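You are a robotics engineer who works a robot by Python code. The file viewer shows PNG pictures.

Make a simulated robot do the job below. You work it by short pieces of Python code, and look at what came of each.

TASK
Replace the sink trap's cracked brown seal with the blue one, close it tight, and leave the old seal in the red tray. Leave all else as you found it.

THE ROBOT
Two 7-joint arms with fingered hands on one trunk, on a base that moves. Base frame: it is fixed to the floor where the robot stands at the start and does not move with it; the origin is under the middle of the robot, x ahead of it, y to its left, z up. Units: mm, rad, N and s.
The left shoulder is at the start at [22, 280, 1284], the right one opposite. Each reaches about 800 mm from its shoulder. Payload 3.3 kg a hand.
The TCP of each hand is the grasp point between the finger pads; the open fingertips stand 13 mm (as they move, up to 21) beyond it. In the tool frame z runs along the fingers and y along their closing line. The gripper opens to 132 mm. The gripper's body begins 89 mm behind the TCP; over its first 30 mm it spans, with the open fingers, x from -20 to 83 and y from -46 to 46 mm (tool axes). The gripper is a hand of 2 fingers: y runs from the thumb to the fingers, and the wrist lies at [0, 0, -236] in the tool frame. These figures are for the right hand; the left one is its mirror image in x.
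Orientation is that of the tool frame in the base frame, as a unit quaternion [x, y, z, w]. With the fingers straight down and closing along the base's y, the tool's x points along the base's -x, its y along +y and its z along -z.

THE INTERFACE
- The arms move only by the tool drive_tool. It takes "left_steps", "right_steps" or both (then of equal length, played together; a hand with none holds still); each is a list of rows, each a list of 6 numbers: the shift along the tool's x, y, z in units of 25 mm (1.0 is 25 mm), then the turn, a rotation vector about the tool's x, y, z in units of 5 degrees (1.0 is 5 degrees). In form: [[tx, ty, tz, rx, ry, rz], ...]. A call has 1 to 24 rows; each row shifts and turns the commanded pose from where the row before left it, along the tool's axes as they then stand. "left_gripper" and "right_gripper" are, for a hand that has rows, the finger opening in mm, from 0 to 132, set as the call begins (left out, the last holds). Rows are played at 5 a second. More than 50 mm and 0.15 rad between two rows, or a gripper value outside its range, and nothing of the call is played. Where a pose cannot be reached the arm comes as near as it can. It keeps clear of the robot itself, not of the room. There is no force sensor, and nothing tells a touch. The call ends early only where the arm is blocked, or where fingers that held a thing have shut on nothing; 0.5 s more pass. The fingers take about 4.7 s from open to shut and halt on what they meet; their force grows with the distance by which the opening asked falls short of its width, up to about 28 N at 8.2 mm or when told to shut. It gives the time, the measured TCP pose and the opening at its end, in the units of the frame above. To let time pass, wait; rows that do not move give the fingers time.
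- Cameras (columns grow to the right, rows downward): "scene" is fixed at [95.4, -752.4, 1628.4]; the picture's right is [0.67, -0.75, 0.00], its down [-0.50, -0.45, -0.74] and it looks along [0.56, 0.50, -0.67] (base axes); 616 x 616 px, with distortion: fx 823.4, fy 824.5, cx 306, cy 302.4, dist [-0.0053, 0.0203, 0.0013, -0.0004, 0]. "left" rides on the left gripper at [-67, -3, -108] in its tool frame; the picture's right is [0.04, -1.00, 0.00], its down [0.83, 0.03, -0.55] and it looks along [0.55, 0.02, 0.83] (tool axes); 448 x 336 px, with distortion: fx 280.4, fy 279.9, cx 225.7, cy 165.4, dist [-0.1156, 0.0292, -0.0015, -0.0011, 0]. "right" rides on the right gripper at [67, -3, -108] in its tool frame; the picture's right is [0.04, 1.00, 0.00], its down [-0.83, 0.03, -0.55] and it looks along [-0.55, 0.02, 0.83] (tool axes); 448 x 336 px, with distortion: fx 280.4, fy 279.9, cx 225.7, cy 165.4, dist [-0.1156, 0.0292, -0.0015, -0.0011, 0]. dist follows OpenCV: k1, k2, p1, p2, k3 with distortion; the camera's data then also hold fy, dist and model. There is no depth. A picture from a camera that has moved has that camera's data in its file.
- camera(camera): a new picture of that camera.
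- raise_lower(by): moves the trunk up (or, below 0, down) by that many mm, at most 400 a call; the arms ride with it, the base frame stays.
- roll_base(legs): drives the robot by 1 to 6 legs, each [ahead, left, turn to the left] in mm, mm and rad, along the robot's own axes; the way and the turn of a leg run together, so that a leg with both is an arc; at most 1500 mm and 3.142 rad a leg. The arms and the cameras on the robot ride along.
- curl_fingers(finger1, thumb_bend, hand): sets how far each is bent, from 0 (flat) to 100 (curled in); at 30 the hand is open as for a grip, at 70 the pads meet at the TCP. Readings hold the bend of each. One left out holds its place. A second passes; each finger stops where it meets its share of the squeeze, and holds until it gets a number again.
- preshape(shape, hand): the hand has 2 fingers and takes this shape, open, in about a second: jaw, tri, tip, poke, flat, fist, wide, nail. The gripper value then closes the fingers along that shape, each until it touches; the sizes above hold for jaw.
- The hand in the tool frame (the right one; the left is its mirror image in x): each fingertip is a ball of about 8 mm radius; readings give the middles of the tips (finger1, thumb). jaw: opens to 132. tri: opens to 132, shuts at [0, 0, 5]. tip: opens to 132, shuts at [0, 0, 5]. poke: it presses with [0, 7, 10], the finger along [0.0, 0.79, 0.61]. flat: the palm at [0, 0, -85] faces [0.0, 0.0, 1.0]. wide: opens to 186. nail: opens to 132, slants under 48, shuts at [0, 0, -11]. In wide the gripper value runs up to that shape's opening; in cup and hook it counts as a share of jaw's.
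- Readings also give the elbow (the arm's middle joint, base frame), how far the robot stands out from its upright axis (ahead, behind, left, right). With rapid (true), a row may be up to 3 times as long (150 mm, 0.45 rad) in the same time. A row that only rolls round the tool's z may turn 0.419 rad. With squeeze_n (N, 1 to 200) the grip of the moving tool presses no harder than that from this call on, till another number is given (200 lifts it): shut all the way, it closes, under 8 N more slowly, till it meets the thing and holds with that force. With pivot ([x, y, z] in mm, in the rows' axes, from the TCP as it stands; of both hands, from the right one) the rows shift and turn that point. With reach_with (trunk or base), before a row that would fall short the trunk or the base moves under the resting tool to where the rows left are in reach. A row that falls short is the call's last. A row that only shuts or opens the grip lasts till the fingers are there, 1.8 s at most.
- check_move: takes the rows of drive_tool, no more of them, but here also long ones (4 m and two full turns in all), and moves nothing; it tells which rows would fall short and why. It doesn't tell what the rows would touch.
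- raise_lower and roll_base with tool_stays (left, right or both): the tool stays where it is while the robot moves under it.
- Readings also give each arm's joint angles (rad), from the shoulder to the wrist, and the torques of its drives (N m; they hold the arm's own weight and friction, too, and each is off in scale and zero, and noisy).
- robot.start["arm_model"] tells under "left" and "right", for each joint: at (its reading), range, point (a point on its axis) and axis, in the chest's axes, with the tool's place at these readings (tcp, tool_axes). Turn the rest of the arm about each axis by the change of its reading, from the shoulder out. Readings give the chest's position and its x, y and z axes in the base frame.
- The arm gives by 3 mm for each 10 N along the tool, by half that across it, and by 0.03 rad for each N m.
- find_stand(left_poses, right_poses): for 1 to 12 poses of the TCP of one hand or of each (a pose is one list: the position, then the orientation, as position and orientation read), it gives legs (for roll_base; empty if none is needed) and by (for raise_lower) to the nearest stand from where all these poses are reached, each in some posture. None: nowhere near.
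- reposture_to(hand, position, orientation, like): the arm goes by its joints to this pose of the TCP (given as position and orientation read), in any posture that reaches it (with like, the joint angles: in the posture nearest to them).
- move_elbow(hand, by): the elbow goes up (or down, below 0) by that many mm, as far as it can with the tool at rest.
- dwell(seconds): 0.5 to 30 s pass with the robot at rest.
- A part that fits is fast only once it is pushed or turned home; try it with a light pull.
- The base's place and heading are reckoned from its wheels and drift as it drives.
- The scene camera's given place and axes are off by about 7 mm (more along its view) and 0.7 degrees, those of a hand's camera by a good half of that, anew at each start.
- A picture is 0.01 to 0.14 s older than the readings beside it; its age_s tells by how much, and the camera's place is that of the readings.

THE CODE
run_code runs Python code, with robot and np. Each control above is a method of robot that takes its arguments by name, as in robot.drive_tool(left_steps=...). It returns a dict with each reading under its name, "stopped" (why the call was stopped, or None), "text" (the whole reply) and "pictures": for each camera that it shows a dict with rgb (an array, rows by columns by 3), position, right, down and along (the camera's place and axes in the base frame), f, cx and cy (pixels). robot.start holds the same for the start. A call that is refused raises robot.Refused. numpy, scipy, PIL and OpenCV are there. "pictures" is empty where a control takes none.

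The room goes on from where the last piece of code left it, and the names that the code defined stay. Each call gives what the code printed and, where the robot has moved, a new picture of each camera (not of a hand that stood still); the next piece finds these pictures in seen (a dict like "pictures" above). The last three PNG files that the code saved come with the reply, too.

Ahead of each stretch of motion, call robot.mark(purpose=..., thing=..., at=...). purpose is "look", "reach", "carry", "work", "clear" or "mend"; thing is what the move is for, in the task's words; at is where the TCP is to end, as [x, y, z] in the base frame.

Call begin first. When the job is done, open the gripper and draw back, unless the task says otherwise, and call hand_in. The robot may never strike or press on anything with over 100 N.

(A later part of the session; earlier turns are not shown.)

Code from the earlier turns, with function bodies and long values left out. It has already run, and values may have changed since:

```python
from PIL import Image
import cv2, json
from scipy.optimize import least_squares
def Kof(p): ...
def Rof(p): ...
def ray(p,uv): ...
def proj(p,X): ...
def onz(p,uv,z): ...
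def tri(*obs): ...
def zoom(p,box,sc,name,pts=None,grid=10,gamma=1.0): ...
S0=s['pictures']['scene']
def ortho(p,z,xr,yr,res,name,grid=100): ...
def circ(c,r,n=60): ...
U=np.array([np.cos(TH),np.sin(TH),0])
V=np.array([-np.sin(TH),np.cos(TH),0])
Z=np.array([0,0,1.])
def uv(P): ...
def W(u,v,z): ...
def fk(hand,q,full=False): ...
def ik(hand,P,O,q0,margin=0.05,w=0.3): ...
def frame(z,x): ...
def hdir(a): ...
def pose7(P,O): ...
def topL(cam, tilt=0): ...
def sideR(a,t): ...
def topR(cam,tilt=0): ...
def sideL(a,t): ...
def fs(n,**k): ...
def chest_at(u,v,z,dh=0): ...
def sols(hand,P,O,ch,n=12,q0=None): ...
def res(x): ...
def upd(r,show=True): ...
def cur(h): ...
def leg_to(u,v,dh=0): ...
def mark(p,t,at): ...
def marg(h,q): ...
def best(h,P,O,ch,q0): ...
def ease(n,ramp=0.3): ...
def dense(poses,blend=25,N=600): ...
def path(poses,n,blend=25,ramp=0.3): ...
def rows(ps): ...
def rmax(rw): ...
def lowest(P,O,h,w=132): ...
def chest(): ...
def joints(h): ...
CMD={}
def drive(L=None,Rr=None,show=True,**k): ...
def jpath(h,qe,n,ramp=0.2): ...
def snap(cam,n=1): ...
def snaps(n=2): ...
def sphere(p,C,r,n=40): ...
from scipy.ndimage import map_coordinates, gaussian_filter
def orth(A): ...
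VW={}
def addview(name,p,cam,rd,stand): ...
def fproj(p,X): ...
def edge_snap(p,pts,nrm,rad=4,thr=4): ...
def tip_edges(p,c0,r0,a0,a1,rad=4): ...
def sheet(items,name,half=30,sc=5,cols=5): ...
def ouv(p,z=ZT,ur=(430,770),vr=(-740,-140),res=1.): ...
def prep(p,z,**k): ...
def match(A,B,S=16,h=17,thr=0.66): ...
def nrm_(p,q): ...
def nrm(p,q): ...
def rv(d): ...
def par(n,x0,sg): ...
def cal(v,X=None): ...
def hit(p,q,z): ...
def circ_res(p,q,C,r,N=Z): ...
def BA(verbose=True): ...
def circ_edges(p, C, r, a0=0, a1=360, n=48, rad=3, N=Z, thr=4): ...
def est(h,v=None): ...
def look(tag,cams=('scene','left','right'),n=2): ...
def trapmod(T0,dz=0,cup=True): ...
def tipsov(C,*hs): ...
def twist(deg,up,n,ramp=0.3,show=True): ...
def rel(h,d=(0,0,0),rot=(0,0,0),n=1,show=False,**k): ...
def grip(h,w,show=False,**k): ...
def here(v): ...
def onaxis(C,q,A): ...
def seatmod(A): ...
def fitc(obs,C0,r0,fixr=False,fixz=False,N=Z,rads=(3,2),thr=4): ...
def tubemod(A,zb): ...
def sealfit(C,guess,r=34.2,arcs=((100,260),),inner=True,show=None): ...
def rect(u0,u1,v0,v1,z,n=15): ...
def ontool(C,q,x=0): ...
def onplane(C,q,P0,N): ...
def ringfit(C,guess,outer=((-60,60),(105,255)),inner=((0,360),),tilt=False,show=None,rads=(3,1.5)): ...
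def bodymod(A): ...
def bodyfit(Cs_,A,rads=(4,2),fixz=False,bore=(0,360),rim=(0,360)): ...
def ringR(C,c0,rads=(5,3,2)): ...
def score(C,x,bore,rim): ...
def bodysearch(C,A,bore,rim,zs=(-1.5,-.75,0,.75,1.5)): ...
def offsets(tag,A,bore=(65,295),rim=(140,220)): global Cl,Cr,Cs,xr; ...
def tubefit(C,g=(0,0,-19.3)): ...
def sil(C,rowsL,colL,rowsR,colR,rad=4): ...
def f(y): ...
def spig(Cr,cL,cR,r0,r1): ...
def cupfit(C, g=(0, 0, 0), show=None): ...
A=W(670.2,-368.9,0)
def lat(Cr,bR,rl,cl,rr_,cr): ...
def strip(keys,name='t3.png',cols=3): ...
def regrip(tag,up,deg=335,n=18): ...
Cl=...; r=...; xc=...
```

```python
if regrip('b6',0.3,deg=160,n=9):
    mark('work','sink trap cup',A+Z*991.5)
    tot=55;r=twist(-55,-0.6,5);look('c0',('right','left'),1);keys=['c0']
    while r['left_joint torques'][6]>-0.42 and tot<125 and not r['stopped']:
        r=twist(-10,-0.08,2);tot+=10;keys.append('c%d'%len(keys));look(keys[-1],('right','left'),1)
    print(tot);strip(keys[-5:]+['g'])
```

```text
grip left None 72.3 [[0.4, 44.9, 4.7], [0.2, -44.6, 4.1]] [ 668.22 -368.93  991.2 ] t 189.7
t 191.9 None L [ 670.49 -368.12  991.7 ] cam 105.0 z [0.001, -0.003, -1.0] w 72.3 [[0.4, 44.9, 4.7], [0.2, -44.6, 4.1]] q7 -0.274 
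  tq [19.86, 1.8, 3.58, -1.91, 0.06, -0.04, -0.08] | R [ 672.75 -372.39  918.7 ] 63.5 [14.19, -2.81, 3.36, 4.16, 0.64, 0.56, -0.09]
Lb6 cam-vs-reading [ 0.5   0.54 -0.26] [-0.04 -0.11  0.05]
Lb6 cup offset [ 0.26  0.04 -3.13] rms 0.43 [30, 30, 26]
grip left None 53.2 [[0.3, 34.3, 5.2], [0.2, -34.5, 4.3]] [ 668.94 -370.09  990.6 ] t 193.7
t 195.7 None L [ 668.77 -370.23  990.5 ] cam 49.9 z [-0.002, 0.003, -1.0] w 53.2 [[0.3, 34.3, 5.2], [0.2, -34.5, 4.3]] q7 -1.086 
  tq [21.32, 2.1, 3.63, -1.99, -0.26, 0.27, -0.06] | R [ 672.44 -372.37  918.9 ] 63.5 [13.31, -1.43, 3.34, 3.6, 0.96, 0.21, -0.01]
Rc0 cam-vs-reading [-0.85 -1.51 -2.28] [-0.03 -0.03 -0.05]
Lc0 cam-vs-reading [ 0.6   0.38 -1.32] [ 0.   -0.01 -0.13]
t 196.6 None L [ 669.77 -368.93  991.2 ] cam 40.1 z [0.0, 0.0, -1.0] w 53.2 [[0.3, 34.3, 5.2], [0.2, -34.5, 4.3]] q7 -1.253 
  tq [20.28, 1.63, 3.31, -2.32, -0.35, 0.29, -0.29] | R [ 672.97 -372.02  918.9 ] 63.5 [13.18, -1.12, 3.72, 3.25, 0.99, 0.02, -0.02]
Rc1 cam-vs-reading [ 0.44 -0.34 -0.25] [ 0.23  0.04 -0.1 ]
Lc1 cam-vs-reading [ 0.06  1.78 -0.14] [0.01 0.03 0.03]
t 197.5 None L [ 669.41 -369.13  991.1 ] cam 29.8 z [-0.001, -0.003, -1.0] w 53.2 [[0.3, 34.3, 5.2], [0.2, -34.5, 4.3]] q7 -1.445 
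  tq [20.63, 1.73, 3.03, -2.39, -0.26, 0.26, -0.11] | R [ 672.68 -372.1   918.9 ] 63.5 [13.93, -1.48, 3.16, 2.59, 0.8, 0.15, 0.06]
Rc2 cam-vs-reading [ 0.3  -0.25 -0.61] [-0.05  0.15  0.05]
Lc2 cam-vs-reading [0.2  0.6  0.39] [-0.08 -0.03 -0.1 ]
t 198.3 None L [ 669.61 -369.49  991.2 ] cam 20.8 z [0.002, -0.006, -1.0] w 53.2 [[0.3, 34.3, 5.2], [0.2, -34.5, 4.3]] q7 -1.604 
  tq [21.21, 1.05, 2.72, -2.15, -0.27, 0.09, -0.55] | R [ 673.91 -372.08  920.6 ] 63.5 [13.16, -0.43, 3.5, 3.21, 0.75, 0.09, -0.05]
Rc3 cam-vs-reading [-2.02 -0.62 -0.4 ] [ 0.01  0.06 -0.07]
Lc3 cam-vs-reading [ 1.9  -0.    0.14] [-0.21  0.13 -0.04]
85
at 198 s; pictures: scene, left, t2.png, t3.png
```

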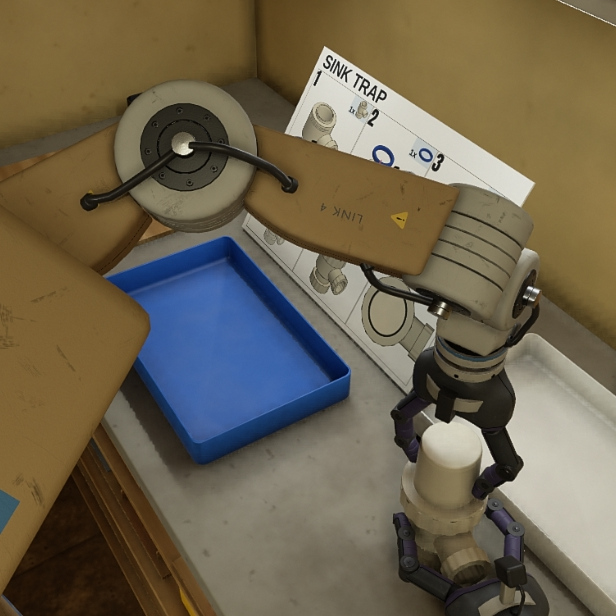

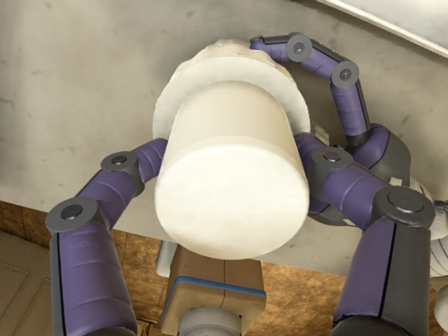

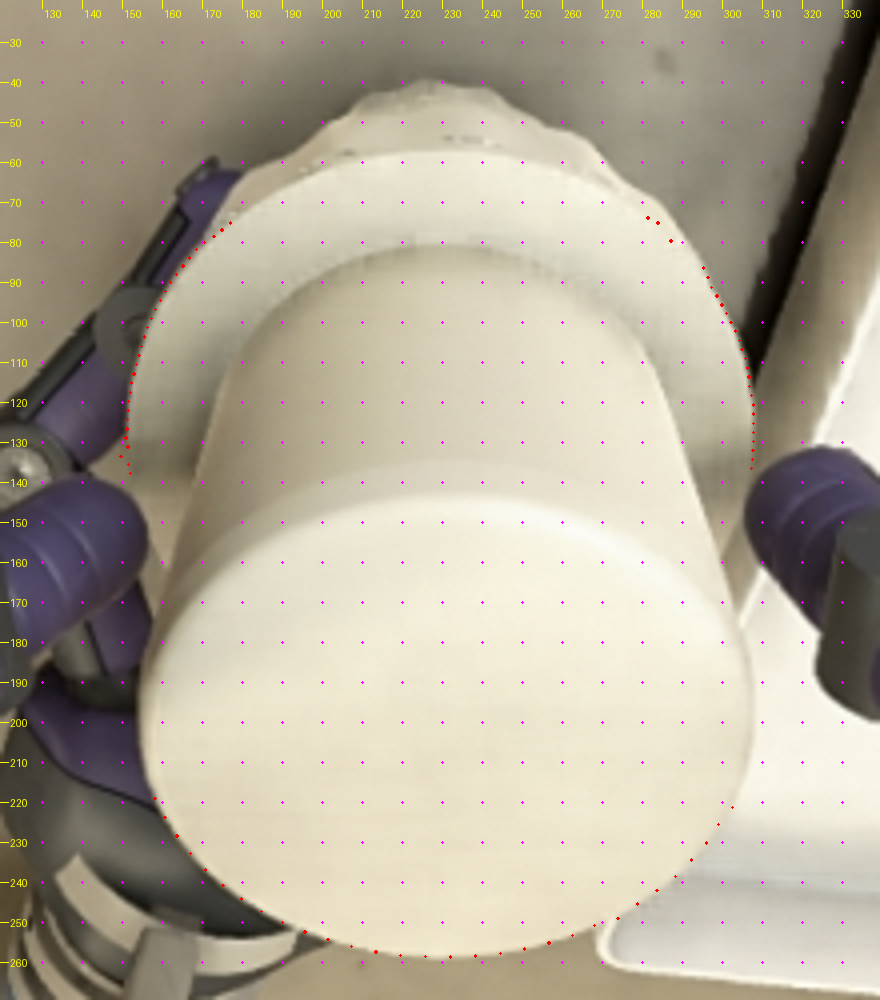

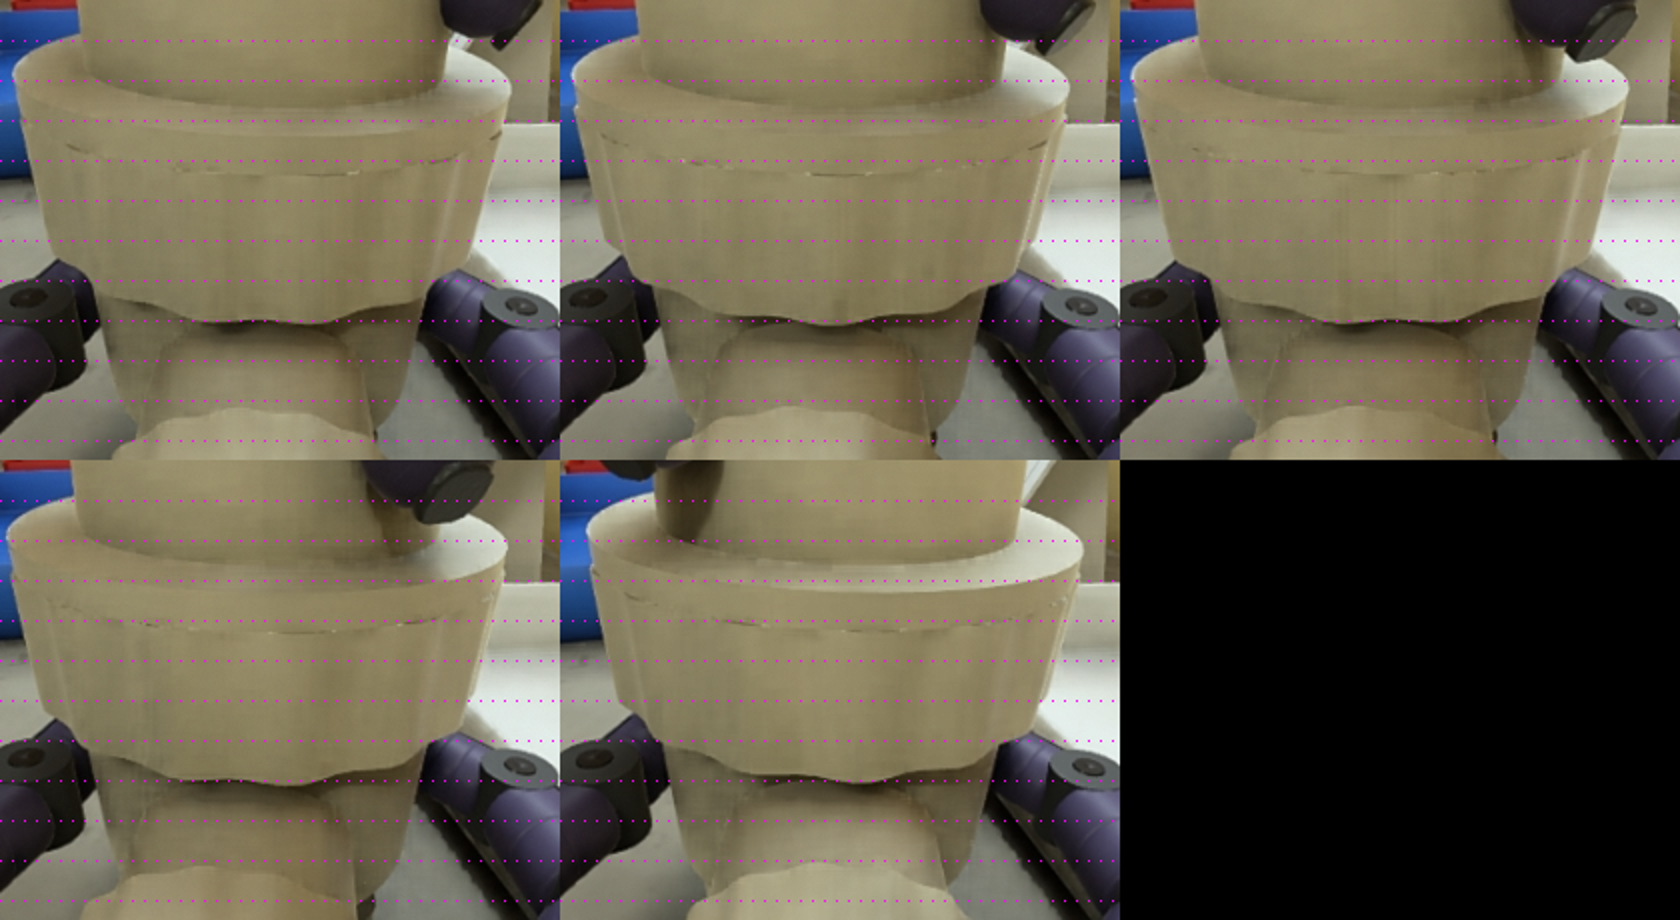

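```python
r=twist(-7,0,2);look('c4',('right','left'),2)
def ribprof(k):
    C=cal('R'+k);bx=np.arange(150,285,1.0)
    # lower edge of the nut and top edge of the outlet nut
    im=gaussian_filter(C['rgb'].astype(float).mean(2),1.0);g=-np.gradient(im,axis=0)
    ys=[]
    for x_ in bx.astype(int):
        y0=int(162-((x_-221)/70)**2*13);seg=g[y0-7:y0+5,x_];i=seg[1:-1].argmax()+1;ys.append(y0-7+i+0.5*(seg[i-1]-seg[i+1])/(seg[i-1]-2*seg[i]+seg[i+1]))
    c0,_,_=fitc([(C,-110,110)],W(669.6,-369.3,969),41.7,fixr=True,rads=(5,3,2),thr=2)
    X=hit(C,np.c_[bx,ys],c0[2]-27)-c0;ang=np.degrees(np.arctan2(X@V,X@U));rad=np.hypot(X[:,0],X[:,1]);rad=rad-np.polyval(np.polyfit(ang,rad,2),ang)
    return [(n_,round(float(abs((rad*np.exp(1j*n_*np.radians(ang))).mean())),2),round(float(np.degrees(np.angle((rad*np.exp(1j*n_*np.radians(ang+104))).sum()))/n_),1)) for n_ in(16,18,20)]
def outshift(k,ref='c2'):
    a=VW['R'+ref]['rgb'].mean(2).astype('f4')[225:320,140:280];b=VW['R'+k]['rgb'].mean(2).astype('f4')[210:336,90:330];cc=cv2.matchTemplate(b,a,cv2.TM_CCOEFF_NORMED);y,x=np.unravel_index(cc.argmax(),cc.shape);return x-50,y-15
for k in('c0','c1','c2','c3','c4','g','h'): print(k,ribprof(k),outshift(k))
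strip(['c2','c3','c4'])
```

```text
t 199.0 None L [ 669.49 -369.42  991.7 ] cam 14.2 z [-0.003, -0.003, -1.0] w 53.2 [[0.3, 34.3, 5.2], [0.2, -34.5, 4.3]] q7 -1.7 
  tq [20.76, 1.57, 2.27, -1.96, -0.39, 0.22, -0.77] | R [ 673.75 -370.67  918.7 ] 63.8 [13.27, 0.49, 3.68, 2.79, 0.79, 0.05, -0.08]
Rc4 cam-vs-reading [-0.79  0.07 -0.78] [ 0.01 -0.08 -0.03]
Lc4 cam-vs-reading [ 1.16 -0.01  0.97] [-0.05  0.14  0.03]
fit [ 669.52 -371.09  969.6 ] r 41.7 rms 0.49 [60]
c0 [(16, 0.33, -10.1), (18, 0.3, -8.6), (20, 0.19, -7.4)] (np.int64(2), np.int64(1))
fit [ 670.43 -368.25  969.69] r 41.7 rms 0.58 [48]
c1 [(16, 0.33, 4.4), (18, 0.3, 4.2), (20, 0.2, 3.9)] (np.int64(-2), np.int64(0))
fit [ 669.86 -368.04  969.37] r 41.7 rms 0.8 [53]
c2 [(16, 0.34, -6.1), (18, 0.31, -5.1), (20, 0.21, -4.3)] (np.int64(0), np.int64(0))
fit [ 670.15 -367.56  969.7 ] r 41.7 rms 0.36 [44]
c3 [(16, 0.41, 9.6), (18, 0.34, 8.9), (20, 0.18, 8.2)] (np.int64(-19), np.int64(0))
fit [ 669.99 -369.54  970.28] r 41.7 rms 0.57 [31]
c4 [(16, 0.37, 8.8), (18, 0.5, 7.6), (20, 0.46, 6.7)] (np.int64(-42), np.int64(1))
fit [ 671.76 -369.29  969.44] r 41.7 rms 0.32 [60]
g [(16, 0.37, 5.2), (18, 0.32, 4.5), (20, 0.18, 4.2)] (np.int64(12), np.int64(-2))
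fit [ 670.33 -369.61  969.68] r 41.7 rms 0.85 [22]
h [(16, 0.38, -6.8), (18, 0.26, -6.0), (20, 0.09, -5.4)] (np.int64(30), np.int64(-4))
at 199 s; pictures: scene, left, t3.png
```

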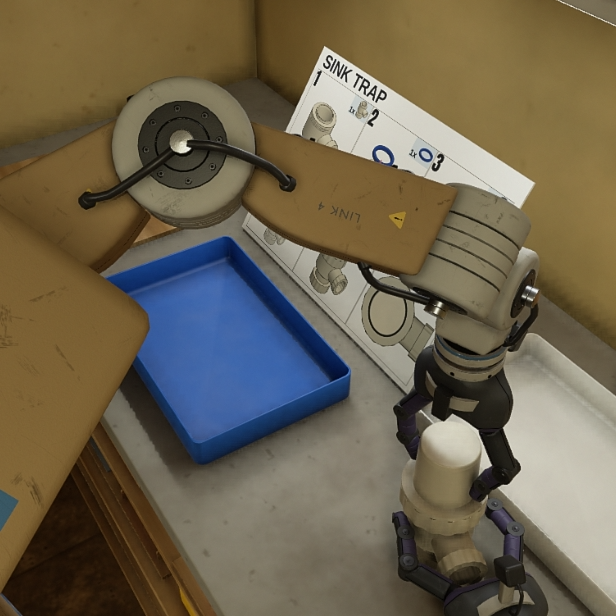

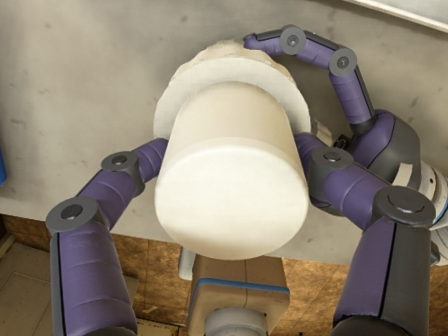

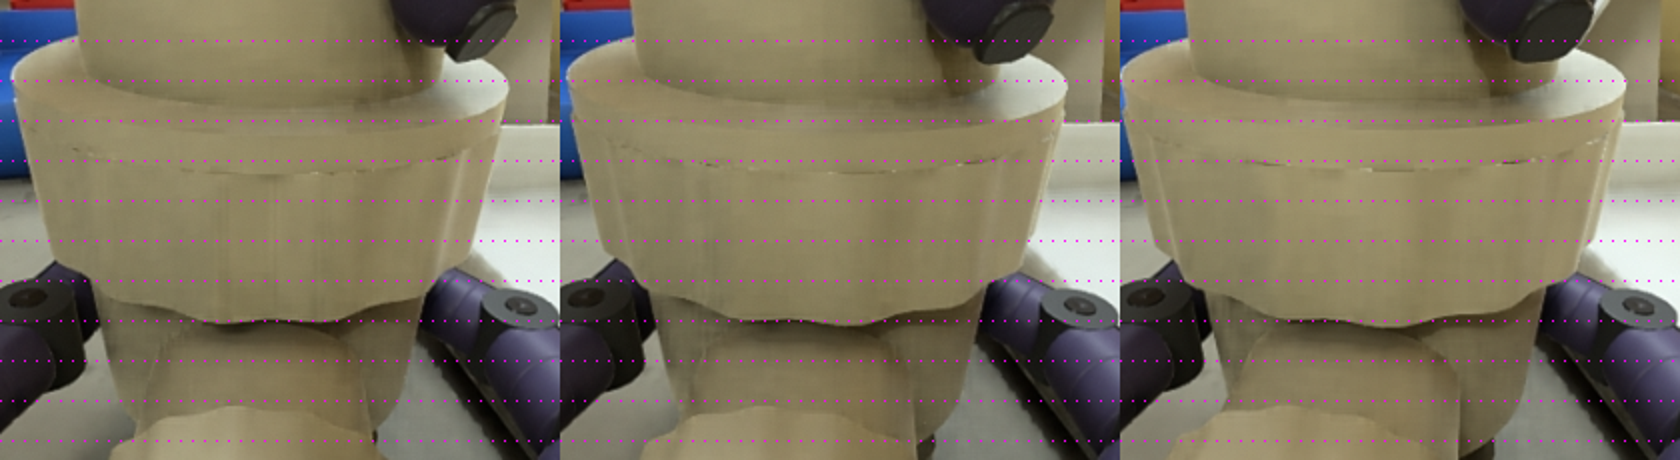

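```python
def nutfit(k):
    C=cal('R'+k);C0=cal('Rc2');C=dict(C,position=C0['position'],right=C0['right'],down=C0['down'],along=C0['along'])
    im=gaussian_filter(C['rgb'].astype(float).mean(2),1.0);g=-np.gradient(im,axis=0)
    # lateral place from the cup's silhouette
    eL,eR=sil(C,np.linspace(32,40,5),np.full(5,94.),np.linspace(40,48,5),np.full(5,342.),9)
    D=nrm(C,np.vstack([eL,eR]))@Rof(C);n=np.cross(D,Z);n/=np.linalg.norm(n,axis=1,keepdims=True)
    rr=least_squares(lambda y:np.abs(n@(np.r_[y,0]-C['position']))-41.7,W(670,-369,0)[:2],loss='soft_l1',f_scale=.2);c0=np.r_[rr.x,942.3]
    bx=np.arange(145,290);ys=[]
    for x_ in bx:
        y0=int(162-((x_-221)/70)**2*13);seg=g[y0-7:y0+5,x_];i=seg[1:-1].argmax()+1;ys.append(y0-7+i+np.clip(0.5*(seg[i-1]-seg[i+1])/(seg[i-1]-2*seg[i]+seg[i+1]),-1,1))
    X=hit(C,np.c_[bx,ys],c0[2])-c0;ang=np.degrees(np.arctan2(X@V,X@U))+104;rad=np.hypot(X[:,0],X[:,1])
    M=np.c_[np.cos(16*np.radians(ang)),np.sin(16*np.radians(ang)),np.ones_like(ang),ang,ang**2];co=least_squares(lambda y:M@y-rad,[0,0,42,0,0],loss='soft_l1',f_scale=.15).x
    ph=np.degrees(np.arctan2(co[1],co[0]))/16
    sx,sy=outshift(k);o=onz(C,(210+sx,290+sy),919)-c0;oa=np.degrees(np.arctan2(o@V,o@U))+104
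    print(k,uv(c0)[:2],'rib',round(ph,1),'outlet',round(oa,1),'r',round(np.hypot(*o[:2]),1),'rel',round((ph-oa)%22.5,1))
for k in('g','h','i','c0','c1','c2','c3','c4'): nutfit(k)
```

```text
g [ 672.58 -369.75] rib 6.7 outlet 1.8 r 67.8 rel 4.9
h [ 673.71 -369.65] rib -9.0 outlet 5.1 r 67.7 rel 8.4
i [ 673.68 -369.97] rib 5.7 outlet 3.8 r 67.9 rel 1.8
c0 [ 670.47 -369.58] rib -9.8 outlet 1.2 r 68.4 rel 11.5
c1 [ 670.28 -369.38] rib 4.2 outlet 0.5 r 68.2 rel 3.7
c2 [ 670.2  -369.21] rib -6.9 outlet 1.1 r 68.4 rel 14.5
c3 [ 669.59 -369.71] rib 9.1 outlet -2.9 r 68.0 rel 12.0
c4 [ 669.06 -370.06] rib 6.6 outlet -7.6 r 68.5 rel 14.3
at 199 s; pictures: none, as the robot has not moved
```

```python
P,O=CMD['left'];Pr,Or=CMD['right']
pl=path([(P,O),(P+Z*75,O),(W(560,-250,1110),O)],14,blend=30)
pr=path([(Pr,Or),(Pr-hdir(76)*95+Z*15,Or),(W(600,-580,1000),sideR(72,12))],14,blend=35)
t2=robot.check_move(left_steps=rows(pl),right_steps=rows(pr))['text'];print(t2[:80])
mark('clear','sink trap cup',pl[-1][0]);grip('left',84)
mark('clear','sink trap body',pr[-1][0]);grip('right',100)
if t2.startswith('every'):
    mark('clear','sink trap',pl[-1][0]);r=drive(L=pl,Rr=pr)
Cs,Cl,Cr=look('end')
a=np.hstack([S0['rgb'][400:600,380:520],Cs['rgb'][400:600,380:520]]);Image.fromarray(a).resize((1400,1000),Image.BICUBIC).save('t.png')
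Image.fromarray(((VW['SF']['rgb'].astype(int)+Cs['rgb'])//2).astype('u1')).resize((1232,1232),Image.BICUBIC).save('t2.png')
Image.fromarray(np.clip(np.abs(S0['rgb'].astype(int)-Cs['rgb'])*3,0,255).astype('u1')).resize((1232,1232)).save('t3.png')
```

```text
every row is in reach
left fingertips at the last pose, as now bent (base frame)
grip left None 83.7 [[-0.5, 48.9, 5.8], [0.5, -50.5, 5.0]] [ 669.58 -369.4   990.7 ] t 201.0
grip right None 100.4 [[-0.2, 58.2, 4.7], [0.1, -58.7, 5.2]] [ 671.71 -372.35  918.2 ] t 202.4
t 205.7 stopped: None
  left uvz [ 559.05 -251.14 1110.3 ] z [-0.0, 0.002, -1.0] x [-0.976, -0.219, 0.0] w 83.7 tips [[-0.5, 48.9, 5.8], [0.5, -50.5, 5.0]] 
     q [2.457, 0.464, -2.15, 1.834, -1.248, 0.695, -1.658] tq [14.17, -1.45, 4.04, -2.57, 0.04, 0.03, -0.08] el [ 393.42 -103.29 1433.4 ]
  right uvz [ 599.32 -578.84 1001.3 ] z [0.301, 0.93, -0.21] x [0.061, 0.201, 0.978] w 100.3 tips [[-0.2, 58.2, 4.7], [0.1, -58.7, 5.2]] 
     q [0.51, 0.782, -0.649, 1.899, -0.672, 0.187, 2.419] tq [9.98, 3.9, 5.12, 3.02, 1.19, 0.57, -0.09] el [ 328.3  -966.99 1053.6 ]
  base uv [ 184.37 -489.94] dh -0.19 chest [ 191.7  -493.79 1236.2 ]
Lend cam-vs-reading [ 0.83  0.71 -0.46] [ 0.14 -0.03 -0.22]
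Rend cam-vs-reading [-0.1  -0.37  1.19] [-0.02 -0.15  0.12]
at 206 s; pictures: scene, right, left, t.png, t2.png, t3.png
```

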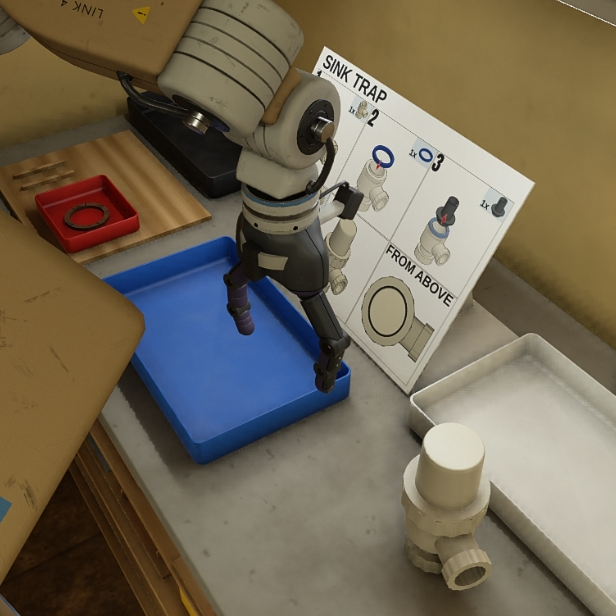

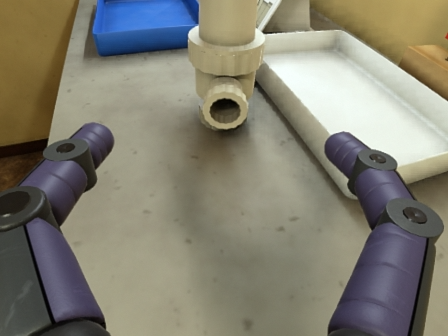

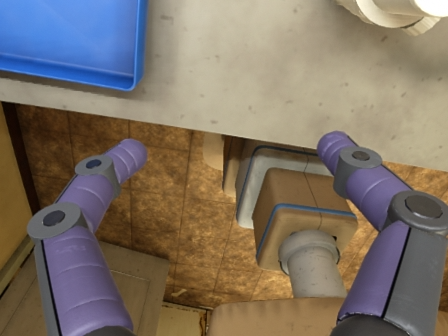

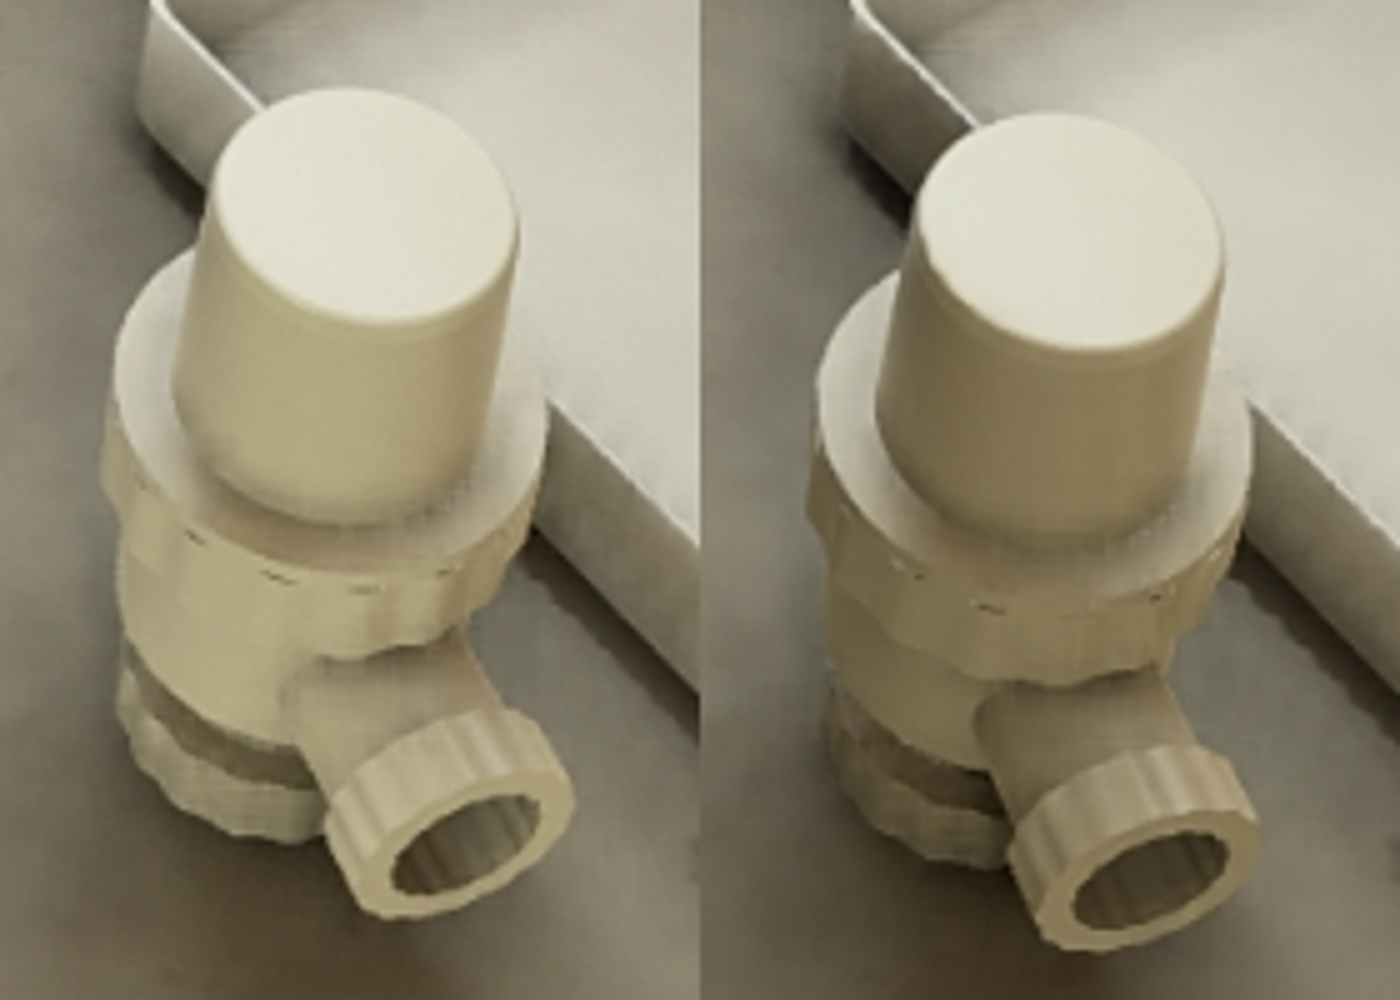

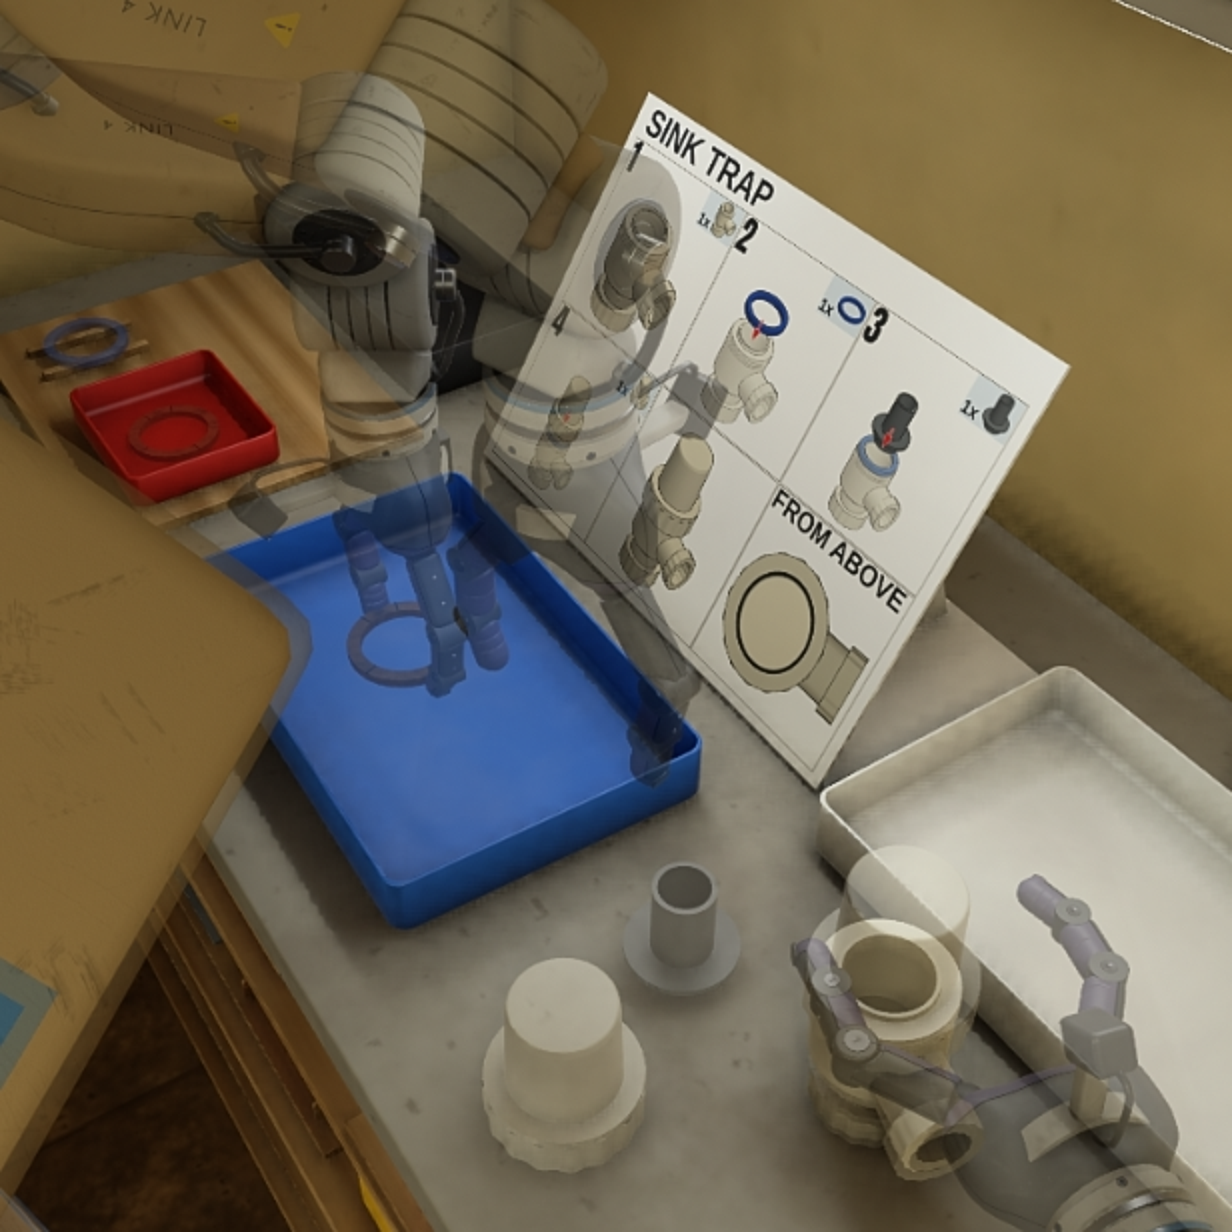

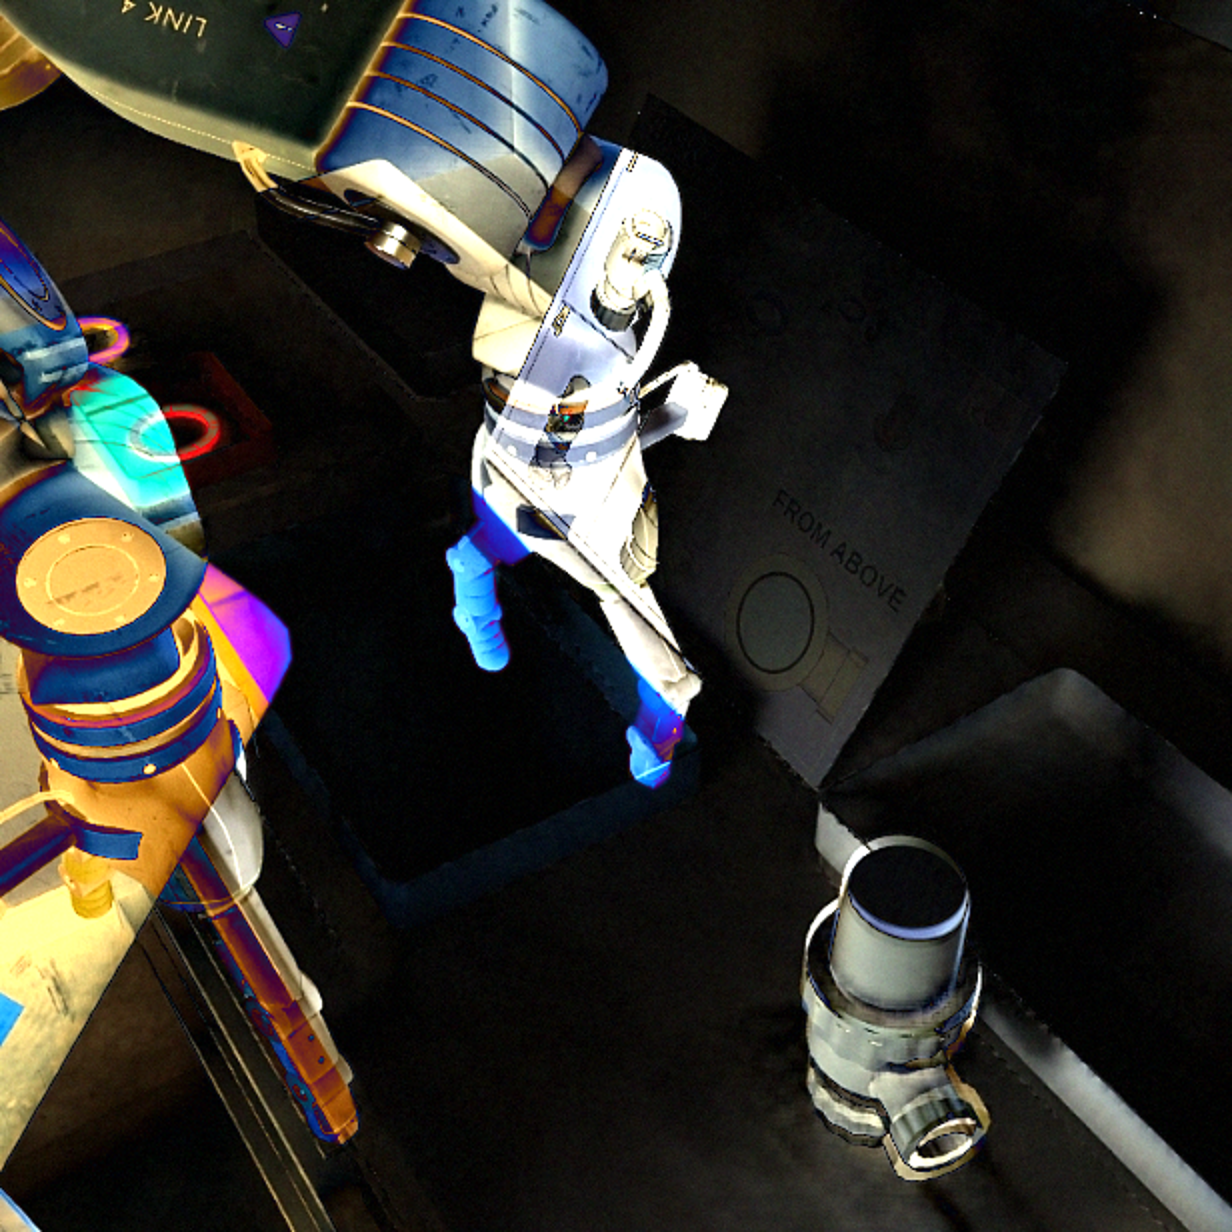

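Request:
hand_in()

```text
Handed in.
```

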